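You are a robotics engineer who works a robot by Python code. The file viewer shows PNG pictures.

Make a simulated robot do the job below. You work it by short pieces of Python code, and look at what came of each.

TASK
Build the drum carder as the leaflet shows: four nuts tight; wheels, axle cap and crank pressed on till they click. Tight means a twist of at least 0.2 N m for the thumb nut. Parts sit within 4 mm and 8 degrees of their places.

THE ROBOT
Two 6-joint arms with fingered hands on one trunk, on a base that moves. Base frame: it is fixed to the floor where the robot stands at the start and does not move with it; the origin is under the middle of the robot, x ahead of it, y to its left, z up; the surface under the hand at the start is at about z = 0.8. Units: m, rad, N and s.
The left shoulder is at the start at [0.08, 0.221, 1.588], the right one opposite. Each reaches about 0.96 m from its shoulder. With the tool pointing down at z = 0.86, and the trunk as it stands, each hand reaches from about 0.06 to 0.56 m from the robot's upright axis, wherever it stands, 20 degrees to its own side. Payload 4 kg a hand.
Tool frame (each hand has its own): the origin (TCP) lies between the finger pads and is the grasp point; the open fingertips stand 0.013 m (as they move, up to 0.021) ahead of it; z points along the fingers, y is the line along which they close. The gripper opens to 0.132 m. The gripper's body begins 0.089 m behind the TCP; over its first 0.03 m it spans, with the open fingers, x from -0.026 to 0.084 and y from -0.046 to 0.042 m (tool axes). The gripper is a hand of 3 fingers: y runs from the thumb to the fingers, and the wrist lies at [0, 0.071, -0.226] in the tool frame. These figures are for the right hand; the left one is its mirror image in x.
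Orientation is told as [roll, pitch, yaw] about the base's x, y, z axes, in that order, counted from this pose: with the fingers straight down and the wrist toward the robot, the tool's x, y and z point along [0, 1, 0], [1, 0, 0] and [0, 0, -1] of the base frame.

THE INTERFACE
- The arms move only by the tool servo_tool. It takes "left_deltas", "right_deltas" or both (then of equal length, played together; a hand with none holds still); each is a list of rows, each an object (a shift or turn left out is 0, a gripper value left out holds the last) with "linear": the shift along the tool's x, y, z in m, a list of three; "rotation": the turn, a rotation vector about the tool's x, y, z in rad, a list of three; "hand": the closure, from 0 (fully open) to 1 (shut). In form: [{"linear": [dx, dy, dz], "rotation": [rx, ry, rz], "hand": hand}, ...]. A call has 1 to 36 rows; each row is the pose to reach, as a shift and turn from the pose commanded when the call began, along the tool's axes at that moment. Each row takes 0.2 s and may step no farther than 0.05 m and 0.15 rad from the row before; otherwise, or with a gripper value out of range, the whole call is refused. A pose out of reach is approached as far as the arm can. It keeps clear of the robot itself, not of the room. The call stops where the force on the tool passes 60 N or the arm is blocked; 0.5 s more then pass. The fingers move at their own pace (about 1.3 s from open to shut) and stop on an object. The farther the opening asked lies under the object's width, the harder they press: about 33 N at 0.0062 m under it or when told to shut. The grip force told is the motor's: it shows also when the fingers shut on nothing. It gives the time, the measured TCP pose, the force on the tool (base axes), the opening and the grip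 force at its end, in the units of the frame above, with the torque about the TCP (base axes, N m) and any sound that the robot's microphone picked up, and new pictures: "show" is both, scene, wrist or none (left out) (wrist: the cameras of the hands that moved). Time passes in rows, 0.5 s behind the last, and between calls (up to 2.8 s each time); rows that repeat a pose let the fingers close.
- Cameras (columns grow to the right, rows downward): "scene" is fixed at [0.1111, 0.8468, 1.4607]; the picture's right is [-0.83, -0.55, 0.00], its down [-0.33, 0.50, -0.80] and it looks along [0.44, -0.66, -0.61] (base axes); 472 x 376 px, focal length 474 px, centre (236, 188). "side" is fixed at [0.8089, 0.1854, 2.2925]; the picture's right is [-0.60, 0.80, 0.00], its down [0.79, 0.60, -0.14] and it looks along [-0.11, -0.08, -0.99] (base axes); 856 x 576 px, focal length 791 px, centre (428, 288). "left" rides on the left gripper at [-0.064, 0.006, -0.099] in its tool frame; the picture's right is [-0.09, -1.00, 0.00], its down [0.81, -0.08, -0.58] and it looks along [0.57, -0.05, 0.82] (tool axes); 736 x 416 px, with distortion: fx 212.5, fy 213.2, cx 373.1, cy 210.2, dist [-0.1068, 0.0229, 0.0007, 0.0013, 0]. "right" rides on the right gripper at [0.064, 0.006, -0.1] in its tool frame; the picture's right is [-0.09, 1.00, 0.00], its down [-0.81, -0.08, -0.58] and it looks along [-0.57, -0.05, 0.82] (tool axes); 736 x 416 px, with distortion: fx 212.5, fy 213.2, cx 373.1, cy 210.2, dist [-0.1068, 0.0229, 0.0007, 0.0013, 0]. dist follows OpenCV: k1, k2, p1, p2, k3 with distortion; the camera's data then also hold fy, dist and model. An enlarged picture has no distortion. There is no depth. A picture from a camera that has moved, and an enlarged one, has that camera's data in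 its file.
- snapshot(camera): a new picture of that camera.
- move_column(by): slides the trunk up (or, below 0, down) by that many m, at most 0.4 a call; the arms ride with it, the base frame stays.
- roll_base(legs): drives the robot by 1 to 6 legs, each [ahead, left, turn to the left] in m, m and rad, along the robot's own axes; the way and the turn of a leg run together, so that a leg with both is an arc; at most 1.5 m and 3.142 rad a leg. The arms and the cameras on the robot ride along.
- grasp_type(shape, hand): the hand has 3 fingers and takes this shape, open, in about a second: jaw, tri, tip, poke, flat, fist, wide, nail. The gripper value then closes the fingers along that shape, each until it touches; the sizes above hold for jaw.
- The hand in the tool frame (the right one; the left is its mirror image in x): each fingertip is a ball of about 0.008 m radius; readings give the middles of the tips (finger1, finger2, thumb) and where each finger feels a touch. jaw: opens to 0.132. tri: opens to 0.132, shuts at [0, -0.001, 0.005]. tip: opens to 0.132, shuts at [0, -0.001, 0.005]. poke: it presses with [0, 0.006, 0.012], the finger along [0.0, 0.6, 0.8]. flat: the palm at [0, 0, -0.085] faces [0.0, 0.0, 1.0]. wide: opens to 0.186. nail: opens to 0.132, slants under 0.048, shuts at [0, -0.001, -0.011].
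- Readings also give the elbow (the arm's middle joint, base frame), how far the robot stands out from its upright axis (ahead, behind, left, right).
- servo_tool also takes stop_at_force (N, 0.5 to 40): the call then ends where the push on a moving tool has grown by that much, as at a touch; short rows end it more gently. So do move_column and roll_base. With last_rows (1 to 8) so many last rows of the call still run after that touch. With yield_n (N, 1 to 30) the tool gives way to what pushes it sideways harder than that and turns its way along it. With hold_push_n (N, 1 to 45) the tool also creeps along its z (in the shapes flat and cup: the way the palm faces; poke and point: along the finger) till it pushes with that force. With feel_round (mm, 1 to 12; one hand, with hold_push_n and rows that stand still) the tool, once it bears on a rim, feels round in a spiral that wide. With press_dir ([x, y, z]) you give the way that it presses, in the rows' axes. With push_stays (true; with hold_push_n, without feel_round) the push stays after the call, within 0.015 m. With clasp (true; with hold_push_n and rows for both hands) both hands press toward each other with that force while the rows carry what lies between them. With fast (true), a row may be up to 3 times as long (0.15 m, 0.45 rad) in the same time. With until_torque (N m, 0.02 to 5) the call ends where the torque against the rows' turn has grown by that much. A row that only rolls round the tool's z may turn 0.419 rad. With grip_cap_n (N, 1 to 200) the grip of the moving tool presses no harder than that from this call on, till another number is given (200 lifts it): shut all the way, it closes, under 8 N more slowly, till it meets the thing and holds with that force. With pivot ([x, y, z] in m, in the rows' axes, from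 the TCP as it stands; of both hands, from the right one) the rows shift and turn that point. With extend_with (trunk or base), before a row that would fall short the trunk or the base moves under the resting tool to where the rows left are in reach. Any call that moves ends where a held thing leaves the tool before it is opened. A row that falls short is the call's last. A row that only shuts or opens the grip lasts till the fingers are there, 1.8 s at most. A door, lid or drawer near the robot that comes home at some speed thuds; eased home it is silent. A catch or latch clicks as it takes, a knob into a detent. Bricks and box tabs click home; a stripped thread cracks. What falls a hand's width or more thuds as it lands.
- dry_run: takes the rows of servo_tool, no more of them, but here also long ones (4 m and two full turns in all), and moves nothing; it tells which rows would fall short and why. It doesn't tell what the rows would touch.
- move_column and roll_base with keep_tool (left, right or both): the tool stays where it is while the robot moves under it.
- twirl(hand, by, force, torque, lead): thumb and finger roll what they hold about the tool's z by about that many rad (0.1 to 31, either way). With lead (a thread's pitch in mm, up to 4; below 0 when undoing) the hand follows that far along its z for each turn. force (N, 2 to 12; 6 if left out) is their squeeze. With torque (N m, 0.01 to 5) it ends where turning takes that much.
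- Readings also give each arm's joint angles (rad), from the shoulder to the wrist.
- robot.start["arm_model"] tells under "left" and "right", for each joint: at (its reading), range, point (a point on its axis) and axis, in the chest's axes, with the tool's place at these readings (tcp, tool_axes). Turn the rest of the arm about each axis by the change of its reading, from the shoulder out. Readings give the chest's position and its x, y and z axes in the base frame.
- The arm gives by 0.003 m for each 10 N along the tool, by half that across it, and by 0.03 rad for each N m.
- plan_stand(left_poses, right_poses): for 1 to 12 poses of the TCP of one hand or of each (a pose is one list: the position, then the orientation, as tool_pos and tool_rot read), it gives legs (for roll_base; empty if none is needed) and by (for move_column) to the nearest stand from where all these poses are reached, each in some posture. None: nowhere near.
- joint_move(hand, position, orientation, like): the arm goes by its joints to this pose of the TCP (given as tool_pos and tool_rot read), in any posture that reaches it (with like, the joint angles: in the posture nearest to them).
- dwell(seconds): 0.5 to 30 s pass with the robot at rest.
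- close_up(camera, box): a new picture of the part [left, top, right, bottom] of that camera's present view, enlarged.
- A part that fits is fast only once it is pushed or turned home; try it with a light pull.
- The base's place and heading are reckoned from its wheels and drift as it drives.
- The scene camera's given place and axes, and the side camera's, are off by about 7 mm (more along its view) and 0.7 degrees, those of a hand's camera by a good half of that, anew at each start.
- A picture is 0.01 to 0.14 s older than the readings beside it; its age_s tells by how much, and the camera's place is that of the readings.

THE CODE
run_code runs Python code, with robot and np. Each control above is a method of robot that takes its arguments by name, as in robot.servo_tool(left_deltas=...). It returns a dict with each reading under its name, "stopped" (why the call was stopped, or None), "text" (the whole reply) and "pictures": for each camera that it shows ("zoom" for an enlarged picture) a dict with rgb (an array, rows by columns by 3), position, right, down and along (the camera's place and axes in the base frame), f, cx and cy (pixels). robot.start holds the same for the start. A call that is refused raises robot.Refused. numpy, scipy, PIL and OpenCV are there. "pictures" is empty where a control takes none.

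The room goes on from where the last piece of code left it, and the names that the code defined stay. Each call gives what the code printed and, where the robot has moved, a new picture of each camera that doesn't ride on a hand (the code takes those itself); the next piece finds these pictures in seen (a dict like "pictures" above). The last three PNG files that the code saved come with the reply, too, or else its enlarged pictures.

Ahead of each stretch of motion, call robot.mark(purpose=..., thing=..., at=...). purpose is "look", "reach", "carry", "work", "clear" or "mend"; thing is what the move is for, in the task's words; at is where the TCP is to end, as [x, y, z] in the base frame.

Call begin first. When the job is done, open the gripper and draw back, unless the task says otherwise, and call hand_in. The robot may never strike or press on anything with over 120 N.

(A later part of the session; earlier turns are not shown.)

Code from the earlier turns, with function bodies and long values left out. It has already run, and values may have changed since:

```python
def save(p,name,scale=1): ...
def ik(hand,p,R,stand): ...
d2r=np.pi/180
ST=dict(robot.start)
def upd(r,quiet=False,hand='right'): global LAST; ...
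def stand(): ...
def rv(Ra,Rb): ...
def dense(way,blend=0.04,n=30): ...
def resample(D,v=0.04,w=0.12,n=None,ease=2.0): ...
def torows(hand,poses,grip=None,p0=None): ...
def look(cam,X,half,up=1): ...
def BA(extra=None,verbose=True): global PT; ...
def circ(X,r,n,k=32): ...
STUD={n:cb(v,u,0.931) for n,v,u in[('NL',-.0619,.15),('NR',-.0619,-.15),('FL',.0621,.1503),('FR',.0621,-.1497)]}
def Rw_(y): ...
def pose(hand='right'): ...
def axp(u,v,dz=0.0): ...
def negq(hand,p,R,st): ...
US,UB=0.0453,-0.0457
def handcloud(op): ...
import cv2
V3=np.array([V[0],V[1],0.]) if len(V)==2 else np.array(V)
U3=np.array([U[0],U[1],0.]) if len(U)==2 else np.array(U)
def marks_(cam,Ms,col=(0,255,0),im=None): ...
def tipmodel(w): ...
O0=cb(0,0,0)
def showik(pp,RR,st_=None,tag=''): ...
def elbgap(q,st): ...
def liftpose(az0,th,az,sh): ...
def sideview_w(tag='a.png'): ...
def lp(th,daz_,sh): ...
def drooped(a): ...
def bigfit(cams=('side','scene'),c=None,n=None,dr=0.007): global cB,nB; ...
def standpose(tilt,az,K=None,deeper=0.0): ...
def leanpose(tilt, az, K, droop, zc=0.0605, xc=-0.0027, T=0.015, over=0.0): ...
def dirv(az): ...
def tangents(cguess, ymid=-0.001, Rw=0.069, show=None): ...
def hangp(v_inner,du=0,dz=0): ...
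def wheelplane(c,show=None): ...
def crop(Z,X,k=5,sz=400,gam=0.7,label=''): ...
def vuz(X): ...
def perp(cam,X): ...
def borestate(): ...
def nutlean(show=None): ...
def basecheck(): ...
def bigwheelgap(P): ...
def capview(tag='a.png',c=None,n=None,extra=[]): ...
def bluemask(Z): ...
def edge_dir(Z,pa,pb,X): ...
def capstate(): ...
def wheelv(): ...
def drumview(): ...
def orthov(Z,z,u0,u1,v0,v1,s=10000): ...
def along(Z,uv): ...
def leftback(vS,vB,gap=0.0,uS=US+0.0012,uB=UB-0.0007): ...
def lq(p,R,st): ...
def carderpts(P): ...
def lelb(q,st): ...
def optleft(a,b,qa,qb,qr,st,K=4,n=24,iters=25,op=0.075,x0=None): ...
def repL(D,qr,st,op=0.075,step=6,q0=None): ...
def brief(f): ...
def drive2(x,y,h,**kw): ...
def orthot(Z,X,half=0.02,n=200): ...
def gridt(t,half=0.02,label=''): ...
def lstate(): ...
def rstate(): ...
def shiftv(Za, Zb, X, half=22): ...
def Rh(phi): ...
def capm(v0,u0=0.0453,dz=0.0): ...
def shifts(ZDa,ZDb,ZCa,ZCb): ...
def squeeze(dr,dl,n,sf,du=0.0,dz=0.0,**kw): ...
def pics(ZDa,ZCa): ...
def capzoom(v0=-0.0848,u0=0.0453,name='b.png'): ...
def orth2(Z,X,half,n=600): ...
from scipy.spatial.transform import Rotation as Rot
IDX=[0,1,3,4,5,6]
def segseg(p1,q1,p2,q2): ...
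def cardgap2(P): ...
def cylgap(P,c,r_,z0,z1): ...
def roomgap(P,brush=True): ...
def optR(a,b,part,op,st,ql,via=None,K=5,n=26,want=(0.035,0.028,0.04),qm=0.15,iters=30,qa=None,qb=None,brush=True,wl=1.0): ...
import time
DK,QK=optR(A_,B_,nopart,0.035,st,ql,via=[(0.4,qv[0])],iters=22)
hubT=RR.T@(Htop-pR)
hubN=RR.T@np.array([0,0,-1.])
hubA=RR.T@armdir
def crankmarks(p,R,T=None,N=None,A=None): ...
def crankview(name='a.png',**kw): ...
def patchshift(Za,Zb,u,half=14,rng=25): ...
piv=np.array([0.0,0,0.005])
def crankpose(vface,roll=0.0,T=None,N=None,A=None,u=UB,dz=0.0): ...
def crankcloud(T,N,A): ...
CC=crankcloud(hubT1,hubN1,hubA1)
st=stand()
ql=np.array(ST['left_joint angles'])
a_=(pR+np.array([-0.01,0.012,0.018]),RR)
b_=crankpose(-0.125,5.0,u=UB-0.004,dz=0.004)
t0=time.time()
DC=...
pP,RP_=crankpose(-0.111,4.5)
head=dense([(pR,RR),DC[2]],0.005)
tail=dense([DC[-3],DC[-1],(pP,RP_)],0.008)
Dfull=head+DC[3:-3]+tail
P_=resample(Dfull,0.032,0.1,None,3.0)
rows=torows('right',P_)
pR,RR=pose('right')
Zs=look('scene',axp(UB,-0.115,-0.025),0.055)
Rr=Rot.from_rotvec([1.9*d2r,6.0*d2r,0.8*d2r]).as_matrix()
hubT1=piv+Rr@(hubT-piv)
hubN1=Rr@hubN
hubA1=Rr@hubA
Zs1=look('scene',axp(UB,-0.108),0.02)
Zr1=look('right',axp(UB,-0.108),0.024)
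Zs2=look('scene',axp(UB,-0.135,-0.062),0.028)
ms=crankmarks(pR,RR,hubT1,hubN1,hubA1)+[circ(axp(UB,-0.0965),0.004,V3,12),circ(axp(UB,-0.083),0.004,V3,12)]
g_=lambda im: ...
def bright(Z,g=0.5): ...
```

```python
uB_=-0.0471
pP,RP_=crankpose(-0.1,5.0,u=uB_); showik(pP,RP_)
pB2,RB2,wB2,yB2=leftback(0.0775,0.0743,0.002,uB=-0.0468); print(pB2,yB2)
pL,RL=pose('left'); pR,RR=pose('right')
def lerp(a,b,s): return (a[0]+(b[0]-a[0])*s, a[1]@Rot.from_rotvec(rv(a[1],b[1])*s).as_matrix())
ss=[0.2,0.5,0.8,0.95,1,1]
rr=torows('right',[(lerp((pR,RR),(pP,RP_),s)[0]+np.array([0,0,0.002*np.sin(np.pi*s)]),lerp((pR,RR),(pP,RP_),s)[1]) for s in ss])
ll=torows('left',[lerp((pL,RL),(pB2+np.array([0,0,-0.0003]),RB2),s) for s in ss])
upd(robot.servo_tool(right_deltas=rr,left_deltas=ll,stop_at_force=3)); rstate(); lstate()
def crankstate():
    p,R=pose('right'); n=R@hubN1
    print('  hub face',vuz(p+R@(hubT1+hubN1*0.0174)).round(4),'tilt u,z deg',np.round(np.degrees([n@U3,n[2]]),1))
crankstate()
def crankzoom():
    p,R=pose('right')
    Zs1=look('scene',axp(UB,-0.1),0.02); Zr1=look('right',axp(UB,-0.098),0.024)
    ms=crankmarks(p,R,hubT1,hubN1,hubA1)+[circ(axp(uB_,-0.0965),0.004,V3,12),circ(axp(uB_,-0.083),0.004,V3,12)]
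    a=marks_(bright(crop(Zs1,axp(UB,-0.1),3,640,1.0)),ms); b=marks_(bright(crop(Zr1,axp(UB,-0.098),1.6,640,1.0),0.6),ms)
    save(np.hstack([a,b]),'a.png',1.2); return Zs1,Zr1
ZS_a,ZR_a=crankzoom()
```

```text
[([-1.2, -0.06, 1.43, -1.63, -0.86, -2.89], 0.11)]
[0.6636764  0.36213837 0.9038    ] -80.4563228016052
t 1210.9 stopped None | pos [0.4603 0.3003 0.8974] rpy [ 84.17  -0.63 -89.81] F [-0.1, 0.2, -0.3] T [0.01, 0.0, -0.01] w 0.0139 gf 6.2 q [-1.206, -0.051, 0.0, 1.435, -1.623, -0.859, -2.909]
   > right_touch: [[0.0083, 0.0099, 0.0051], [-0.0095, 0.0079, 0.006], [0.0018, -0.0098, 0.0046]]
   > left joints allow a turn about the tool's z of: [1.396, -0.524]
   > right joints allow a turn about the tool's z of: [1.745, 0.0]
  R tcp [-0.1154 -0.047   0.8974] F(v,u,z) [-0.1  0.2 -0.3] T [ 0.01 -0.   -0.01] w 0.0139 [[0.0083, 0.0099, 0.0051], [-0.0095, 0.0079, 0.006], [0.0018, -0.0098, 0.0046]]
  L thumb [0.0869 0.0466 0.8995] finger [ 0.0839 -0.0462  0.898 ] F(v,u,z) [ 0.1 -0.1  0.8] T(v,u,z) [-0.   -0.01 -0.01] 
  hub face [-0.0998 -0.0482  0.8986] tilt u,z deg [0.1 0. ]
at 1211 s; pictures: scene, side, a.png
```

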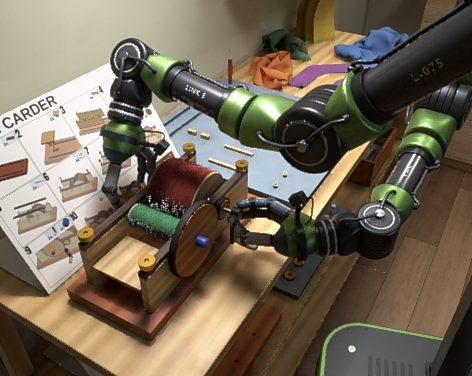

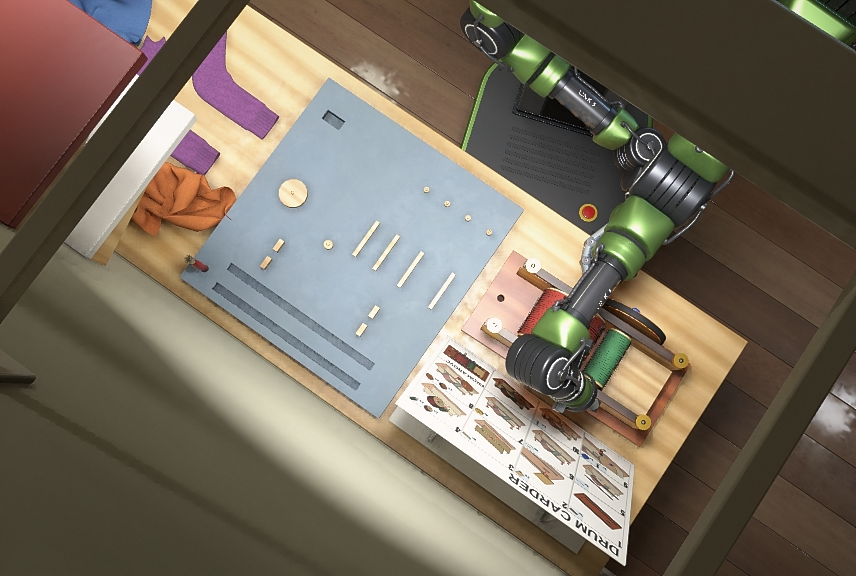

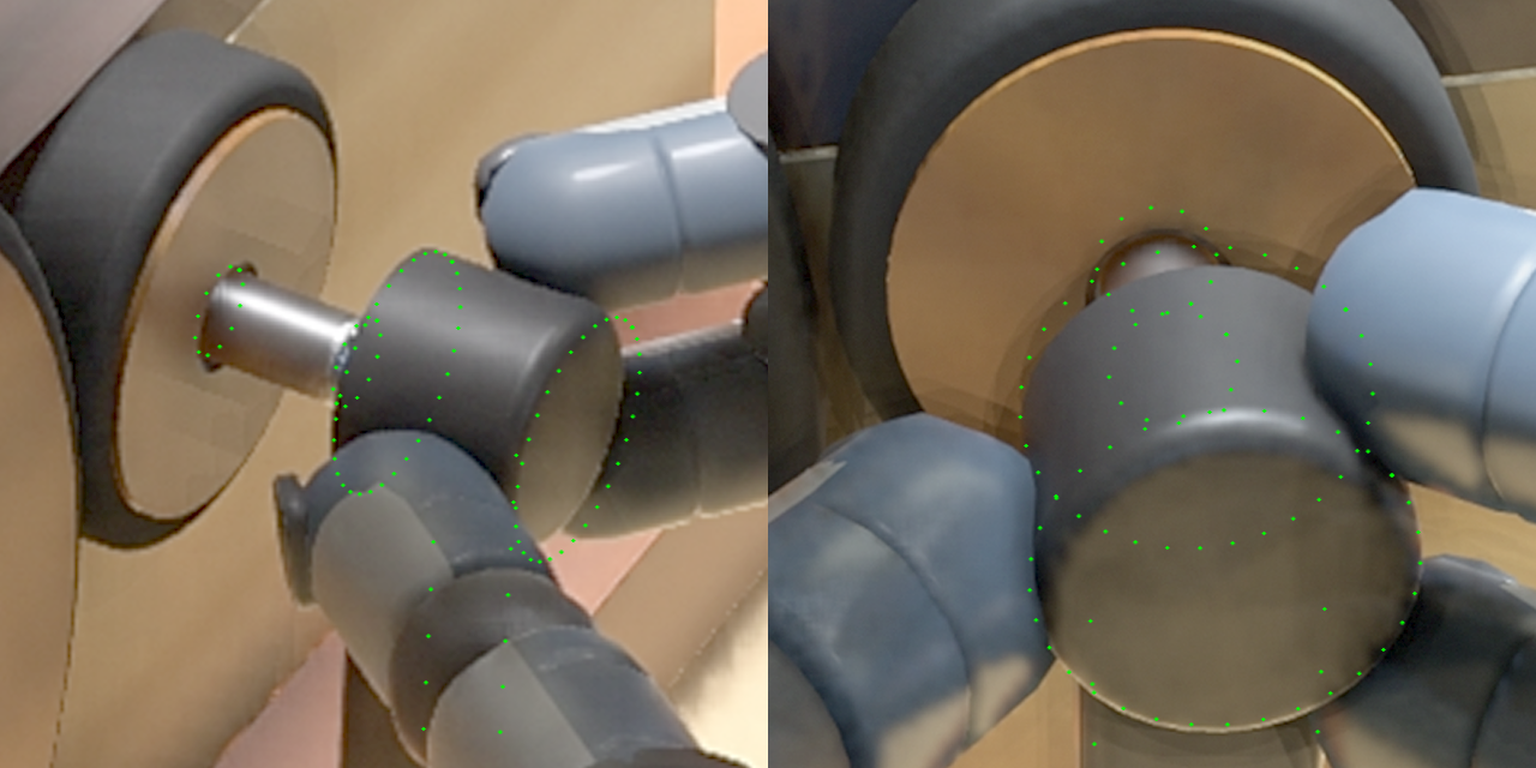

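```python
pL,RL=pose('left'); pR,RR=pose('right')
robot.mark(purpose='work',thing='crank',at=[float(x) for x in pR+V3*0.015])
sv=np.r_[0.0005,0.0012,0.0022,np.arange(0.0034,0.0156,0.0012)]
rr=[{'linear':[float(x) for x in RR.T@(V3*s+U3*0.0011*min(1,(i+1)/2))]} for i,s in enumerate(sv)]
ll=[{'linear':[float(x) for x in RL.T@(-V3*0.0016*min(1,(i+1)/6))]} for i,s in enumerate(sv)]
upd(robot.servo_tool(right_deltas=rr,left_deltas=ll,stop_at_force=3)); rstate(); lstate(); crankstate()
ZS_b,ZR_b=crankzoom()
```

```text
t 1214.0 stopped None | pos [0.4751 0.3014 0.8986] rpy [ 84.24  -0.66 -89.9 ] F [-1.7, -0.9, -0.2] T [0.0, 0.05, 0.0] w 0.014 gf 5.8 q [-1.164, -0.044, 0.0, 1.428, -1.634, -0.817, -2.908]
   > right_touch: [[0.0071, 0.0097, 0.0049], [-0.0093, 0.0082, 0.0053], [0.0027, -0.0088, 0.0037]]
   > left joints allow a turn about the tool's z of: [1.396, -0.524]
   > right joints allow a turn about the tool's z of: [1.92, 0.0]
  R tcp [-0.1005 -0.047   0.8986] F(v,u,z) [-1.7 -0.8 -0.2] T [0.   0.05 0.  ] w 0.014 [[0.0071, 0.0097, 0.0049], [-0.0093, 0.0082, 0.0053], [0.0027, -0.0088, 0.0037]]
  L thumb [0.0857 0.0458 0.9   ] finger [ 0.0825 -0.0471  0.8985] F(v,u,z) [-0.7  0.3  0. ] T(v,u,z) [0.   0.01 0.  ] 
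  hub face [-0.085  -0.0483  0.8998] tilt u,z deg [-0.   0.1]
at 1214 s; pictures: scene, side, a.png
```

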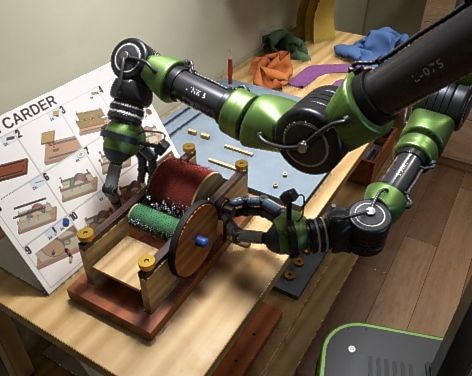

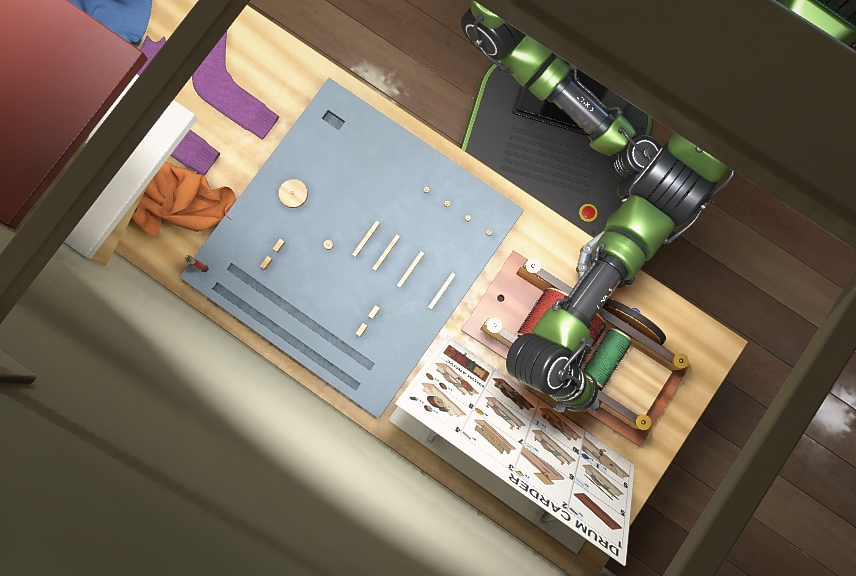

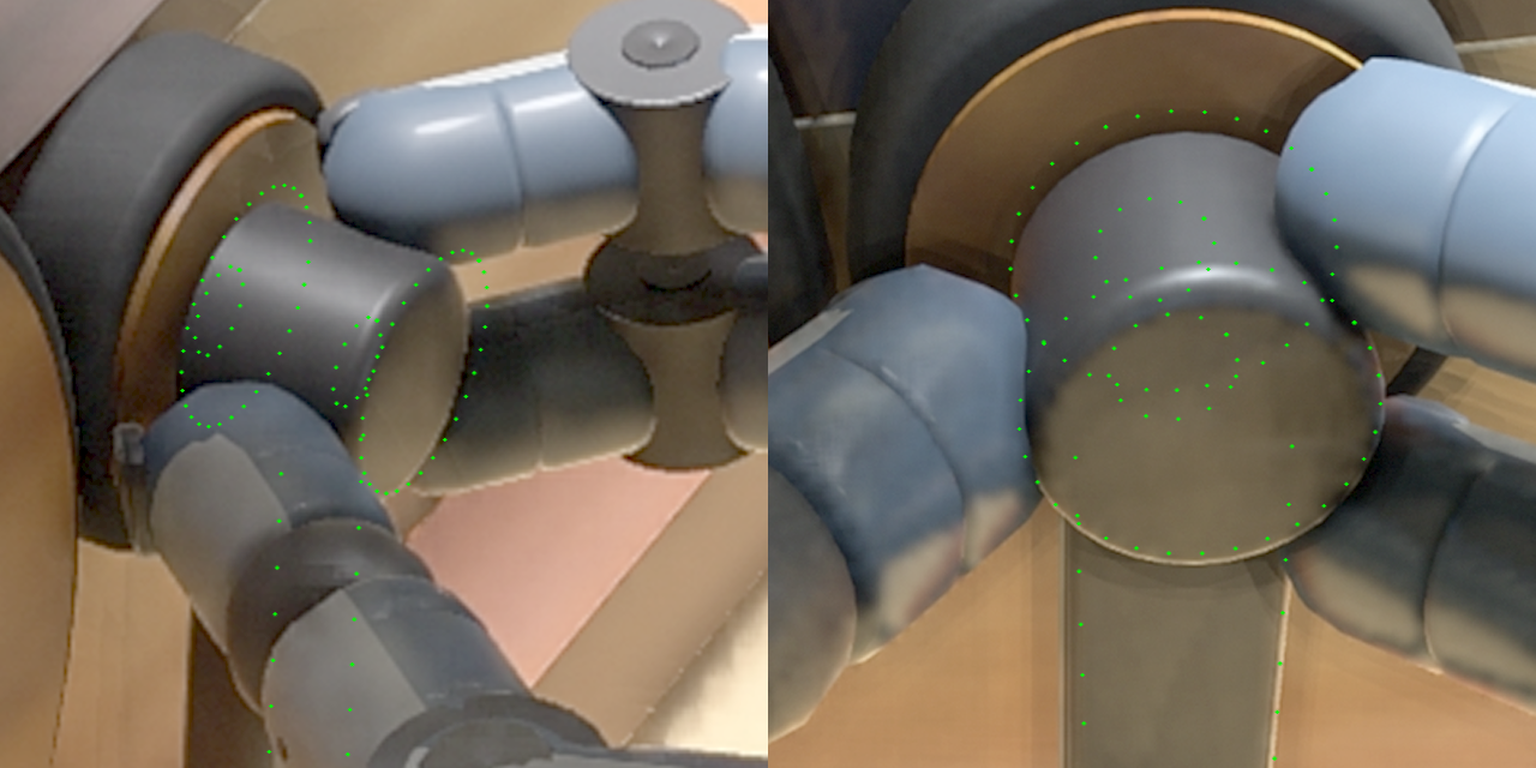

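```python
squeeze(0.002,0.003,6,6)
crankstate(); ZS_c,ZR_c=crankzoom()
print('small wheel',shiftv(ZS_b,ZS_c,axp(UB,-0.083,0.019),12),'hub',shiftv(ZS_b,ZS_c,axp(uB_,-0.101,0.0095),10))
```

```text
t 1215.5 stopped None | pos [0.476  0.3032 0.8997] rpy [ 84.26  -0.66 -89.7 ] F [-3.7, 0.7, -2.3] T [-0.01, -0.04, 0.11] w 0.0146 gf 5.9 q [-1.161, -0.044, 0.0, 1.429, -1.632, -0.812, -2.909]
   > left_touch: [[-0.018, 0.0458, 0.0043], -, -]
   > right_touch: [[0.0076, 0.0103, 0.0045], [-0.0083, 0.0078, 0.0056], [0.0028, -0.0126, 0.0089]]
   > left joints allow a turn about the tool's z of: [1.396, -0.349]
   > right joints allow a turn about the tool's z of: [1.92, 0.0]
   > heard: snap
  R tcp [-0.0995 -0.0452  0.8997] F(v,u,z) [-3.7  0.9 -2.3] T [-0.01 -0.04  0.11] w 0.0146 [[0.0076, 0.0103, 0.0045], [-0.0083, 0.0078, 0.0056], [0.0028, -0.0126, 0.0089]]
  L thumb [0.0837 0.0465 0.9002] finger [ 0.08   -0.0471  0.8974] F(v,u,z) [2.7 0.3 1.1] T(v,u,z) [-0.05  0.    0.13] [[-0.018, 0.0458, 0.0043], -, -]
  tips [[0.0132, 0.0151, 0.0059], [-0.0119, 0.0136, 0.0049], [-0.0004, -0.0146, 0.0041]] [[-0.0121, 0.0461, 0.0061], [0.0125, 0.0444, 0.005], [0.0007, -0.0466, 0.0033]]
  hub face [-0.084  -0.0464  0.901 ] tilt u,z deg [0.2 0.1]
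small wheel (np.float64(0.7), np.float64(0.98)) hub (np.float64(1.8), np.float64(1.0))
at 1216 s; pictures: scene, side, a.png
```

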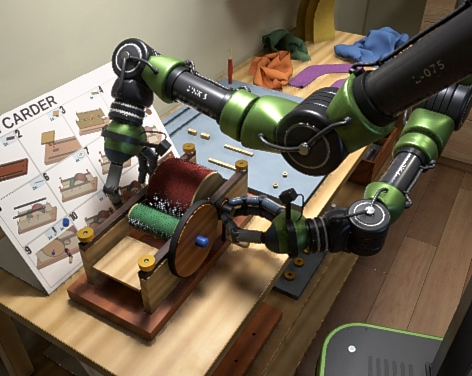

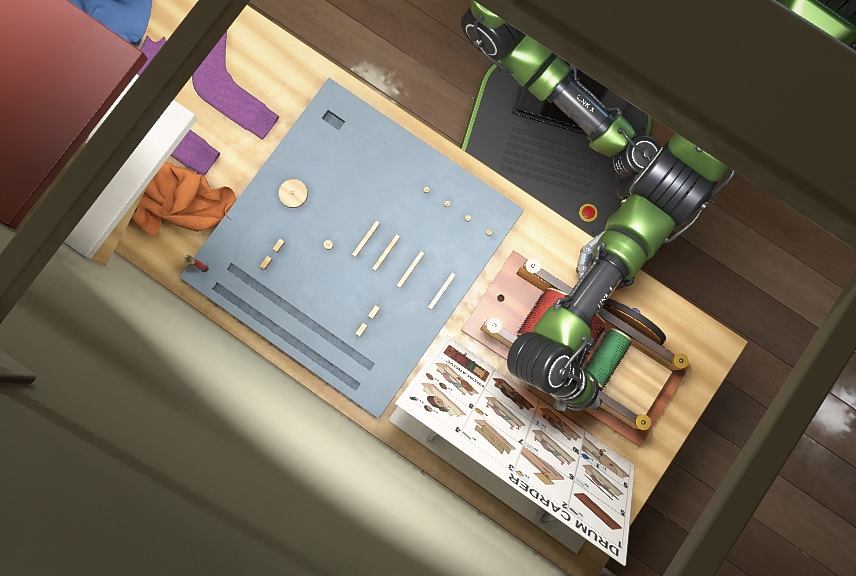

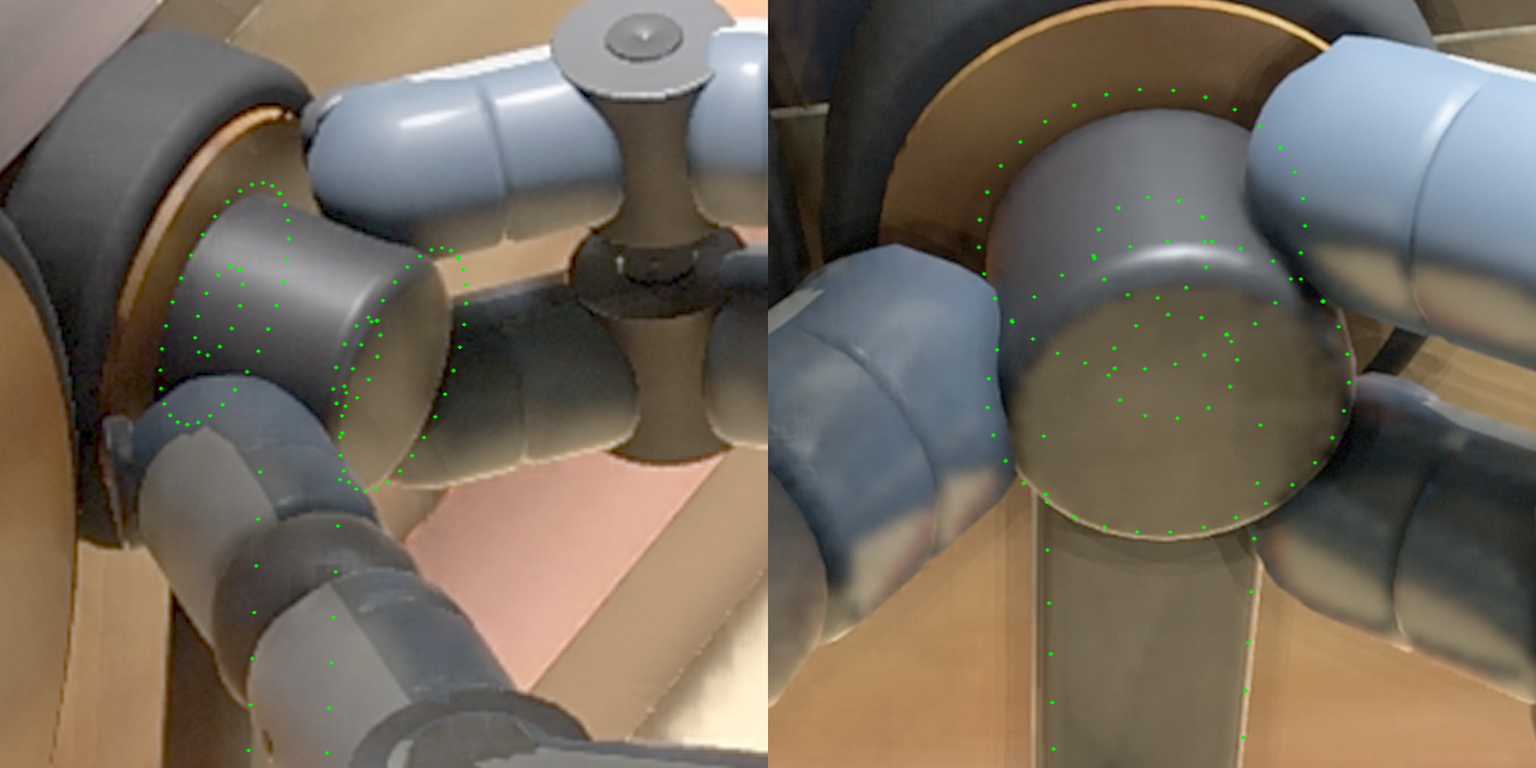

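```python
pL,RL=pose('left'); pR,RR=pose('right')
n=7
rr=[{'linear':[float(x) for x in RR.T@(-V3*0.0048*(i+1)/n+np.array([0,0,-0.0008])*min(1,(i+1)/3))]} for i in range(n)]
ll=[{'linear':[float(x) for x in RL.T@(V3*0.006*min(1,(i+1)/5))]} for i in range(n)]
upd(robot.servo_tool(right_deltas=rr,left_deltas=ll,stop_at_force=7)); rstate(); lstate(); crankstate()
ZS_d,ZR_d=crankzoom()
print('small wheel',shiftv(ZS_c,ZS_d,axp(UB,-0.083,0.019),12),'hub',shiftv(ZS_c,ZS_d,axp(uB_,-0.1,0.0095),10))
```

```text
t 1217.2 stopped None | pos [0.474  0.3025 0.8973] rpy [ 84.27  -0.67 -90.01] F [3.5, 0.7, 2.4] T [0.0, 0.01, 0.07] w 0.0141 gf 5.8 q [-1.166, -0.044, 0.0, 1.426, -1.635, -0.82, -2.906]
   > right_touch: [[0.0083, 0.0101, 0.0043], [-0.0087, 0.0085, 0.0052], [0.0016, -0.0097, 0.0044]]
   > left joints allow a turn about the tool's z of: [1.396, -0.524]
   > right joints allow a turn about the tool's z of: [1.745, 0.0]
  R tcp [-0.1015 -0.0459  0.8973] F(v,u,z) [3.5 0.5 2.4] T [0.   0.01 0.07] w 0.0141 [[0.0083, 0.0101, 0.0043], [-0.0087, 0.0085, 0.0052], [0.0016, -0.0097, 0.0044]]
  L thumb [0.0889 0.0466 0.9001] finger [ 0.0847 -0.0463  0.8978] F(v,u,z) [-0.3 -0.1  0.5] T(v,u,z) [ 0.    0.01 -0.02] 
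  hub face [-0.086  -0.0471  0.8986] tilt u,z deg [-0.1  0.1]
small wheel (np.float64(-0.8), np.float64(0.98)) hub (np.float64(-0.9), np.float64(0.99))
at 1217 s; pictures: scene, side, a.png
```

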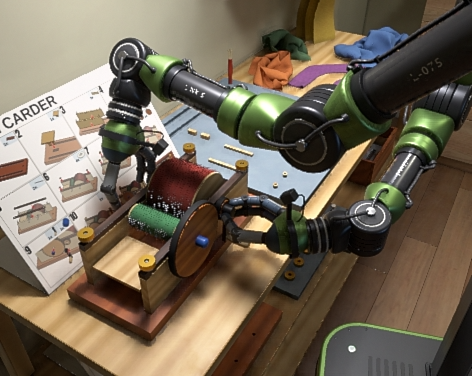

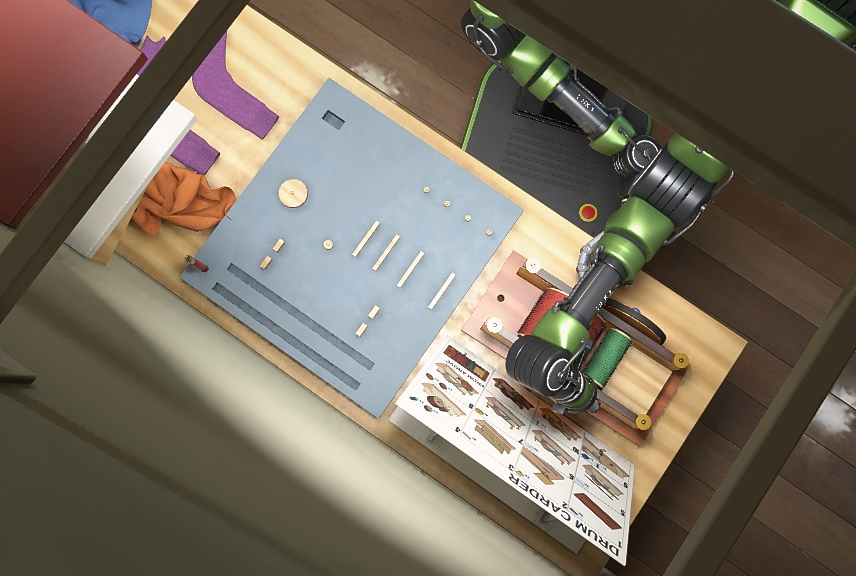

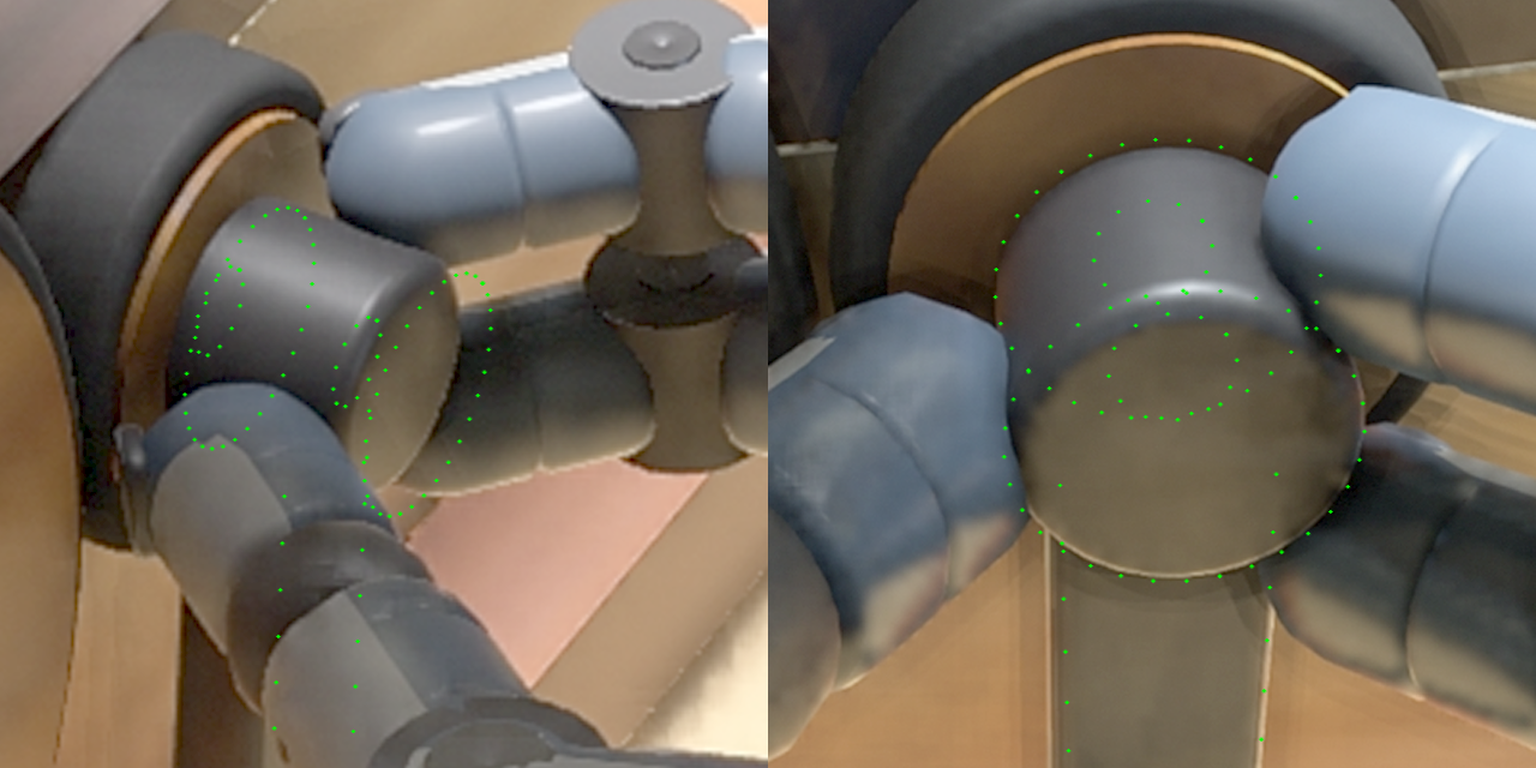

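```python
def boxg(v,u,z,v0,v1,u0,u1,z0,z1):
    q=np.stack([np.abs(v-(v0+v1)/2)-(v1-v0)/2,np.abs(u-(u0+u1)/2)-(u1-u0)/2,np.abs(z-(z0+z1)/2)-(z1-z0)/2],1)
    return np.linalg.norm(np.maximum(q,0),axis=1)+np.minimum(q.max(1),0)
def axcyl(v,u,z,uc,r_,v0,v1,zc=0.8993):
    q=np.stack([np.hypot(u-uc,z-zc)-r_,np.abs(v-(v0+v1)/2)-(v1-v0)/2],1)
    return np.linalg.norm(np.maximum(q,0),axis=1)+np.minimum(q.max(1),0)
def fine(P):
    d=P-O0; v=d@V3; u=d@U3; z=P[:,2]
    g=[boxg(v,u,z,-0.09,0.09,-0.195,0.195,0.79,0.8246),boxg(v,u,z,-0.070,-0.055,-0.166,0.166,0.8,0.917),boxg(v,u,z,0.055,0.071,-0.166,0.166,0.8,0.917),
       axcyl(v,u,z,UB,0.068,-0.053,0.053),axcyl(v,u,z,US,0.026,-0.053,0.053),axcyl(v,u,z,US,0.069,-0.086,-0.069),axcyl(v,u,z,UB,0.022,-0.085,-0.069),
       axcyl(v,u,z,US,0.009,-0.106,-0.08),axcyl(v,u,z,UB-0.001,0.011,-0.104,-0.08),boxg(v,u,z,-0.095,-0.085,UB-0.012,UB+0.014,0.83,0.9),axcyl(v,u,z,UB+0.004,0.012,-0.143,-0.09,0.841)]
    g+=[cylgap(P,STUD[k][:2],0.0135,0.917,0.934) for k in STUD]
    return np.minimum.reduce(g)
HOLE=PT['hole']; print(vuz(HOLE))
st=stand()
for yaw in range(100,200,10):
    R_=Rw_(yaw); out=[]
    for zt in (0.892,0.897):
        p_=np.array([HOLE[0],HOLE[1],zt])-R_@np.array([0,0.003,0])
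        o=[]
        for w_ in (0.006,0.026):
            TM=tipmodel(w_); o.append(round(float((fine(p_+TM[:,:3]@R_.T)-TM[:,3]).min()),4))
        out.append(o)
    q=negq('right',p_,R_,st); print(yaw,out,None if q is None else (q[0][IDX].round(2),round(q[1],2),round(elbgap(q[0],st),3)))
BR=np.array([0.877,-0.285,0.8172])
for yaw in (90,100,110,120,130,140,150):
    print(yaw,end=' ')
    for z in (0.888,0.96): 
        q=negq('right',np.array([BR[0],BR[1],z]),Rw_(yaw),st); print(None if q is None else (q[0][IDX].round(2),round(q[1],2),round(q[2],3)),end=' ')
    R_=Rw_(yaw); P=np.array([BR[0],BR[1],0.888])+handcloud(0.03)@R_.T; print('wall',round(float((0.938-0.047*P[:,1]-P[:,0]).min()),3), 'wrist',(np.array([BR[0],BR[1],0.888])+R_@np.array([0,0.071,-0.226])).round(3))
Za=look('side',BR+np.array([0,0,0.05]),0.03); Zb=look('scene',BR+np.array([0,0,0.055]),0.065)
ms=[circ(BR+np.array([0,0,h]),r_,np.array([0,0,1.]),16) for h,r_ in ((0,0.006),(0.048,0.0075),(0.082,0.006))]
save(np.hstack([marks_(Za,ms),cv2.resize(marks_(Zb,ms),(723,576))]),'a.png',1)
```

```text
[-1.19424108e-04 -1.65111459e-01  8.24697193e-01]
100 [[-0.005, -0.0106], [-0.0033, -0.0088]] (array([-0.47,  0.34,  1.51, -0.68, -2.21, -1.23]), np.float64(-0.2), 0.207)
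110 [[-0.0055, -0.0109], [-0.0037, -0.009]] (array([-0.48,  0.32,  1.55, -0.72, -2.12, -1.38]), np.float64(-0.11), 0.198)
120 [[-0.0045, -0.0096], [-0.0028, -0.0077]] (array([-0.49,  0.29,  1.59, -0.74, -2.02, -1.53]), np.float64(-0.02), 0.189)
130 [[-0.0021, -0.0067], [-0.0005, -0.005]] (array([-0.5 ,  0.26,  1.63, -0.74, -1.92, -1.66]), np.float64(0.08), 0.18)
140 [[-0.0034, -0.0048], [-0.0034, -0.0048]] (array([-0.5 ,  0.23,  1.68, -0.73, -1.82, -1.8 ]), np.float64(0.18), 0.172)
150 [[-0.0091, -0.0131], [-0.0091, -0.0131]] (array([-0.5 ,  0.2 ,  1.72, -0.69, -1.72, -1.93]), np.float64(0.29), 0.164)
160 [[-0.0097, -0.0157], [-0.0097, -0.0157]] (array([-0.49,  0.17,  1.76, -0.64, -1.62, -2.08]), np.float64(0.38), 0.156)
170 [[-0.0049, -0.0093], [-0.0049, -0.0093]] (array([-0.48,  0.14,  1.79, -0.58, -1.53, -2.22]), np.float64(0.48), 0.15)
180 [[-0.0096, -0.0156], [-0.0096, -0.0156]] (array([-0.46,  0.12,  1.82, -0.5 , -1.44, -2.38]), np.float64(0.56), 0.145)
190 [[-0.0108, -0.015], [-0.0105, -0.0133]] (array([-0.44,  0.1 ,  1.85, -0.4 , -1.37, -2.55]), np.float64(0.45), 0.141)
90 (array([ 0.52,  0.89,  0.55, -0.71, -1.37, -1.6 ]), np.float64(0.51), np.float64(0.711)) (array([ 0.52,  0.84,  0.85, -0.69, -1.57, -1.77]), np.float64(0.44), np.float64(0.685)) wall 0.027 wrist [ 0.877 -0.214  1.114]
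100 (array([ 0.52,  0.81,  0.69, -0.68, -1.31, -1.79]), np.float64(0.66), np.float64(0.7)) (array([ 0.52,  0.79,  0.94, -0.66, -1.49, -1.93]), np.float64(0.52), np.float64(0.674)) wall 0.026 wrist [ 0.865 -0.215  1.114]
110 (array([ 0.53,  0.75,  0.8 , -0.63, -1.24, -1.97]), np.float64(0.77), np.float64(0.69)) (array([ 0.53,  0.75,  1.02, -0.6 , -1.41, -2.1 ]), np.float64(0.59), np.float64(0.663)) wall 0.024 wrist [ 0.853 -0.218  1.114]
120 (array([ 0.54,  0.71,  0.88, -0.56, -1.17, -2.16]), np.float64(0.84), np.float64(0.681)) (array([ 0.54,  0.71,  1.08, -0.53, -1.34, -2.27]), np.float64(0.67), np.float64(0.654)) wall 0.024 wrist [ 0.842 -0.224  1.114]
130 (array([ 0.56,  0.67,  0.95, -0.47, -1.1 , -2.36]), np.float64(0.64), np.float64(0.673)) (array([ 0.56,  0.69,  1.14, -0.44, -1.28, -2.45]), np.float64(0.55), np.float64(0.645)) wall 0.024 wrist [ 0.831 -0.231  1.114]
140 (array([ 0.57,  0.65,  0.99, -0.36, -1.04, -2.57]), np.float64(0.44), np.float64(0.667)) (array([ 0.57,  0.66,  1.18, -0.33, -1.22, -2.64]), np.float64(0.36), np.float64(0.639)) wall 0.02 wrist [ 0.823 -0.239  1.114]
150 (array([ 0.59,  0.63,  1.02, -0.23, -0.99, -2.79]), np.float64(0.21), np.float64(0.663)) (array([ 0.59,  0.65,  1.2 , -0.2 , -1.19, -2.84]), np.float64(0.17), np.float64(0.635)) wall 0.014 wrist [ 0.816 -0.25   1.114]
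at 1217 s; pictures: a.png
```

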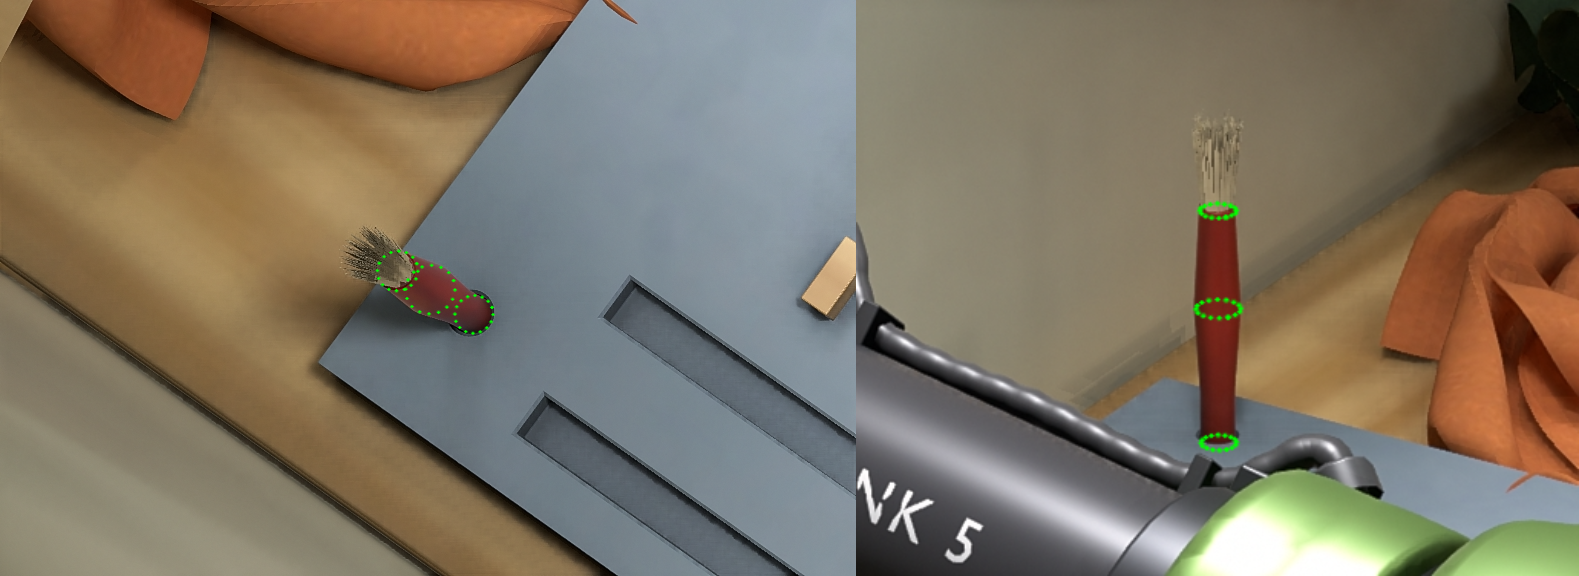

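```python
TM6=tipmodel(0.006); TM16=tipmodel(0.016)
for yaw in list(range(124,146,4))+list(range(160,200,4)):
    R_=Rw_(yaw); out=[]
    for zt in (0.902,0.906,0.910,0.914,0.918):
        p_=np.array([HOLE[0],HOLE[1],zt])-R_@np.array([0,0.003,0])
        out.append(tuple(round(float((fine(p_+TM[:,:3]@R_.T)-TM[:,3]).min())*1e3,1) for TM in (TM6,TM16)))
    print(yaw,out)
print('tilts')
res=[]
for yaw in range(120,200,4):
  for tx in (-12,-6,0,6,12):
    for ty in (-15,-8,0,8,15):
        R_=Rw_(yaw)@Rot.from_rotvec([tx*d2r,ty*d2r,0]).as_matrix()
        c=np.array([HOLE[0],HOLE[1],0.900]); p_=c-R_@np.array([0,0.003,0.005])
        g=float((fine(p_+TM16[:,:3]@R_.T)-TM16[:,3]).min()); res.append((round(g*1e3,1),yaw,tx,ty))
res.sort(reverse=True); print(res[:25]); print([r for r in res if r[2]==0 and abs(r[3])<=8][:10])
```

```text
124 [(-0.0, -2.4), (1.8, -0.5), (3.7, 1.5), (5.8, 3.6), (8.0, 5.8)]
128 [(0.9, -1.3), (2.7, 0.5), (4.6, 2.4), (6.7, 4.6), (8.8, 6.8)]
132 [(2.1, -0.1), (3.0, 1.7), (4.3, 3.7), (6.5, 5.7), (7.5, 6.2)]
136 [(-0.5, -0.9), (-0.1, -0.5), (1.6, 1.2), (4.1, 3.6), (5.5, 3.6)]
140 [(-3.4, -4.3), (-2.9, -3.7), (-0.8, -1.5), (2.1, 1.4), (3.8, 1.4)]
144 [(-6.1, -7.4), (-5.3, -6.5), (-2.7, -3.4), (0.8, -0.4), (2.5, -0.4)]
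160 [(-9.7, -12.5), (-8.0, -8.5), (-4.3, -4.5), (-0.4, -2.0), (2.0, -2.0)]
164 [(-8.3, -11.1), (-7.1, -8.5), (-3.8, -4.5), (-0.0, -0.7), (3.2, -0.7)]
168 [(-6.1, -8.7), (-5.4, -7.4), (-2.7, -3.9), (0.7, -0.1), (4.4, 1.0)]
172 [(-6.0, -8.5), (-5.2, -7.2), (-2.6, -3.9), (0.8, -0.1), (4.5, 1.2)]
176 [(-8.2, -11.0), (-7.0, -8.5), (-3.7, -4.5), (-0.0, -0.6), (3.3, -0.6)]
180 [(-9.6, -12.5), (-8.0, -8.5), (-4.3, -4.5), (-0.3, -1.9), (2.1, -1.9)]
184 [(-10.2, -12.5), (-8.2, -8.5), (-4.4, -4.5), (-0.4, -2.6), (1.4, -2.6)]
188 [(-9.8, -12.3), (-8.0, -8.5), (-4.3, -4.5), (-0.4, -2.5), (1.2, -2.5)]
192 [(-8.4, -10.3), (-7.2, -8.3), (-3.8, -4.4), (-0.1, -1.8), (1.5, -1.8)]
196 [(-6.3, -7.6), (-5.5, -6.6), (-2.8, -3.5), (0.7, -1.1), (2.4, -0.5)]
tilts
[(9.5, 128, -12, 0), (9.1, 120, -12, -8), (9.0, 124, -12, 0), (8.7, 120, -12, 0), (8.6, 136, -12, 8), (7.8, 132, -12, 8), (7.8, 132, -12, 0), (7.5, 140, -12, 8), (7.2, 128, -12, 8), (6.9, 148, -12, 15), (6.7, 124, -12, 8), (6.6, 120, -6, -8), (6.5, 124, -12, -8), (6.5, 120, -12, 8), (6.4, 144, -12, 15), (6.0, 144, -12, 8), (5.9, 136, -12, 0), (5.7, 152, -12, 15), (5.4, 140, -12, 15), (5.4, 128, -6, 0), (4.9, 124, -6, -8), (4.8, 156, -12, 15), (4.8, 148, -12, 8), (4.7, 168, -12, -8), (4.6, 168, -12, -15)]
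[(1.9, 124, 0, -8), (1.3, 132, 0, 0), (1.3, 128, 0, -8), (0.8, 120, 0, -8), (0.3, 140, 0, 8), (0.0, 128, 0, 0), (-0.8, 136, 0, 0), (-1.0, 124, 0, 0), (-1.1, 136, 0, 8), (-1.8, 120, 0, 0)]
at 1217 s; pictures: none, as the robot has not moved
```

```python
def iks(p,R):
    return [(a[0][IDX].round(2).tolist(),round(float(a[1]),2),round(elbgap(a[0],st),3)) for a in ik('right',p,R,st) if a[0] is not None]
for yaw,tx,ty in [(128,-12,0),(136,-12,8),(140,-12,8),(148,-12,15),(132,-10,0),(132,-8,4),(136,-10,6),(130,0,0)]:
    R_=Rw_(yaw)@Rot.from_rotvec([tx*d2r,ty*d2r,0]).as_matrix()
    c=np.array([HOLE[0],HOLE[1],0.900]); p_=c-R_@np.array([0,0.003,0.005])
    print(yaw,tx,ty,round(float((fine(p_+TM16[:,:3]@R_.T)-TM16[:,3]).min())*1e3,1),R_[:,2].round(2),iks(p_,R_),iks(p_+np.array([0,0,0.06]),R_))
def Rside2(az,el):
    z=np.array([np.cos(az*d2r)*np.cos(el*d2r),np.sin(az*d2r)*np.cos(el*d2r),-np.sin(el*d2r)])
    y=np.array([np.sin(az*d2r),-np.cos(az*d2r),0]); return np.stack([np.cross(y,z),y,z],1)
print('side')
for el in (15,25):
    for az in (70,80,90,100):
        R_=Rside2(az,el); c=np.array([HOLE[0],HOLE[1],0.885]); p_=c-R_@np.array([0,0,0.005]); TM=tipmodel(0.025)
        print(el,az,round(float((fine(p_+TM[:,:3]@R_.T)-TM[:,3]).min())*1e3,1),iks(p_,R_))
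    for az in (-30,-10,10,30):
        R_=Rside2(az,el); c=np.array([BR[0],BR[1],0.878]); p_=c-R_@np.array([0,0,0.005])
        print('  pick',el,az,iks(p_,R_))
```

```text
128 -12 0 9.5 [-0.13  0.16 -0.98] [([-0.39, 0.26, 1.69, -0.53, -1.95, -1.67], 0.06, 0.188), ([-0.39, 0.26, 1.69, 2.62, 1.95, 1.47], 0.06, 0.188)] [([-0.39, 0.31, 1.8, -0.57, -2.08, -1.77], -0.08, 0.204), ([-0.39, 0.31, 1.8, 2.57, 2.08, 1.37], -0.08, 0.204)]
136 -12 8 8.6 [-0.25  0.04 -0.97] [([-0.4, 0.33, 1.57, -0.54, -1.96, -1.86], 0.05, 0.21), ([-0.4, 0.33, 1.57, 2.6, 1.96, 1.28], 0.05, 0.21)] [([-0.4, 0.38, 1.68, -0.58, -2.09, -1.95], -0.09, 0.224), ([-0.4, 0.38, 1.68, 2.56, 2.09, 1.19], -0.09, 0.224)]
140 -12 8 7.5 [-0.25  0.03 -0.97] [([-0.4, 0.33, 1.58, -0.54, -1.93, -1.92], 0.08, 0.209), ([-0.4, 0.33, 1.58, 2.6, 1.93, 1.23], 0.08, 0.209)] [([-0.4, 0.38, 1.69, -0.58, -2.06, -2.01], -0.06, 0.223), ([-0.4, 0.38, 1.69, 2.57, 2.06, 1.13], -0.06, 0.223)]
148 -12 15 6.9 [-0.31 -0.11 -0.94] [([-0.42, 0.39, 1.47, -0.57, -1.92, -2.07], 0.08, 0.225), ([-0.42, 0.39, 1.47, 2.57, 1.92, 1.07], 0.08, 0.225)] [([-0.42, 0.43, 1.58, -0.61, -2.05, -2.17], -0.05, 0.237), ([-0.42, 0.43, 1.58, 2.53, 2.05, 0.97], -0.05, 0.237)]
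132 -10 0 6.6 [-0.12  0.13 -0.98] [([-0.41, 0.25, 1.69, -0.56, -1.92, -1.73], 0.09, 0.186), ([-0.41, 0.25, 1.69, 2.58, 1.92, 1.41], 0.09, 0.186)] [([-0.41, 0.31, 1.8, -0.6, -2.05, -1.83], -0.04, 0.202), ([-0.41, 0.31, 1.8, 2.54, 2.05, 1.31], -0.04, 0.202)]
132 -8 4 6.3 [-0.14  0.06 -0.99] [([-0.43, 0.3, 1.63, -0.6, -1.96, -1.76], 0.05, 0.197), ([-0.43, 0.3, 1.63, 2.54, 1.96, 1.38], 0.05, 0.197)] [([-0.43, 0.35, 1.73, -0.65, -2.09, -1.86], -0.08, 0.211), ([-0.43, 0.35, 1.73, 2.49, 2.09, 1.28], -0.08, 0.211)]
136 -10 6 8.0 [-0.2   0.05 -0.98] [([-0.41, 0.31, 1.6, -0.57, -1.94, -1.84], 0.07, 0.203), ([-0.41, 0.31, 1.6, 2.57, 1.94, 1.3], 0.07, 0.203)] [([-0.41, 0.36, 1.71, -0.61, -2.07, -1.94], -0.07, 0.217), ([-0.41, 0.36, 1.71, 2.53, 2.07, 1.21], -0.07, 0.217)]
130 0 0 0.6 [ 0.  0. -1.] [([-0.5, 0.26, 1.65, -0.75, -1.94, -1.68], 0.07, 0.182), ([-0.5, 0.26, 1.65, 2.39, 1.94, 1.46], 0.07, 0.182)] [([-0.5, 0.31, 1.76, -0.8, -2.06, -1.8], -0.05, 0.196), ([-0.5, 0.31, 1.76, 2.34, 2.06, 1.34], -0.05, 0.196)]
side
15 70 -1.7 [([0.15, -0.07, 1.52, 1.35, -1.7, 0.02], 0.31, 0.106), ([0.15, -0.07, 1.52, -1.79, 1.7, -3.12], -0.12, 0.106)]
15 80 7.1 [([0.17, 0.04, 1.4, 1.31, -1.88, -0.04], 0.13, 0.144), ([0.17, 0.04, 1.4, -1.83, 1.88, 3.1], -0.1, 0.144)]
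15 90 4.9 [([0.17, 0.15, 1.25, 1.26, -2.04, -0.12], -0.03, 0.184), ([0.17, 0.15, 1.25, -1.88, 2.04, 3.02], -0.03, 0.184)]
15 100 3.0 [([0.15, 0.28, 1.08, 1.17, -2.17, -0.23], -0.16, 0.226), ([0.15, 0.28, 1.08, -1.97, 2.17, 2.91], -0.16, 0.226)]
  pick 15 -30 [([0.65, 0.17, 1.21, 1.5, -0.47, 0.15], 1.17, 0.197), ([0.65, 0.17, 1.21, -1.64, 0.47, -2.99], 0.01, 0.197)]
  pick 15 -10 [([0.82, 0.25, 1.1, 1.47, -0.97, 0.04], 1.03, 0.225), ([0.82, 0.25, 1.1, -1.67, 0.97, -3.1], -0.1, 0.225)]
  pick 15 10 [([0.93, 0.48, 0.76, 1.42, -1.4, -0.14], 0.61, 0.297), ([0.93, 0.48, 0.76, -1.72, 1.4, 3.0], 0.0, 0.297)]
  pick 15 30 []
25 70 -2.6 [([0.12, -0.07, 1.63, 1.24, -1.72, 0.23], 0.29, 0.106), ([0.12, -0.07, 1.63, -1.91, 1.72, -2.91], 0.09, 0.106)]
25 80 5.7 [([0.14, 0.03, 1.51, 1.21, -1.89, 0.15], 0.11, 0.141), ([0.14, 0.03, 1.51, -1.93, 1.89, -2.99], 0.01, 0.141)]
25 90 4.2 [([0.14, 0.14, 1.38, 1.17, -2.05, 0.06], -0.04, 0.178), ([0.14, 0.14, 1.38, -1.97, 2.05, -3.08], -0.08, 0.178)]
25 100 0.3 [([0.12, 0.25, 1.24, 1.1, -2.17, -0.05], -0.17, 0.215), ([0.12, 0.25, 1.24, -2.04, 2.17, 3.09], -0.17, 0.215)]
  pick 25 -30 [([0.65, 0.18, 1.31, 1.06, -0.56, 0.69], 1.21, 0.201), ([0.65, 0.18, 1.31, -2.08, 0.56, -2.45], 0.55, 0.201)]
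  pick 25 -10 [([0.81, 0.26, 1.2, 1.25, -1.02, 0.37], 0.99, 0.228), ([0.81, 0.26, 1.2, -1.89, 1.02, -2.77], 0.23, 0.228)]
  pick 25 10 [([0.91, 0.45, 0.91, 1.26, -1.41, 0.13], 0.59, 0.291), ([0.91, 0.45, 0.91, -1.88, 1.41, -3.01], -0.01, 0.291)]
  pick 25 30 []
at 1217 s; pictures: none, as the robot has not moved
```

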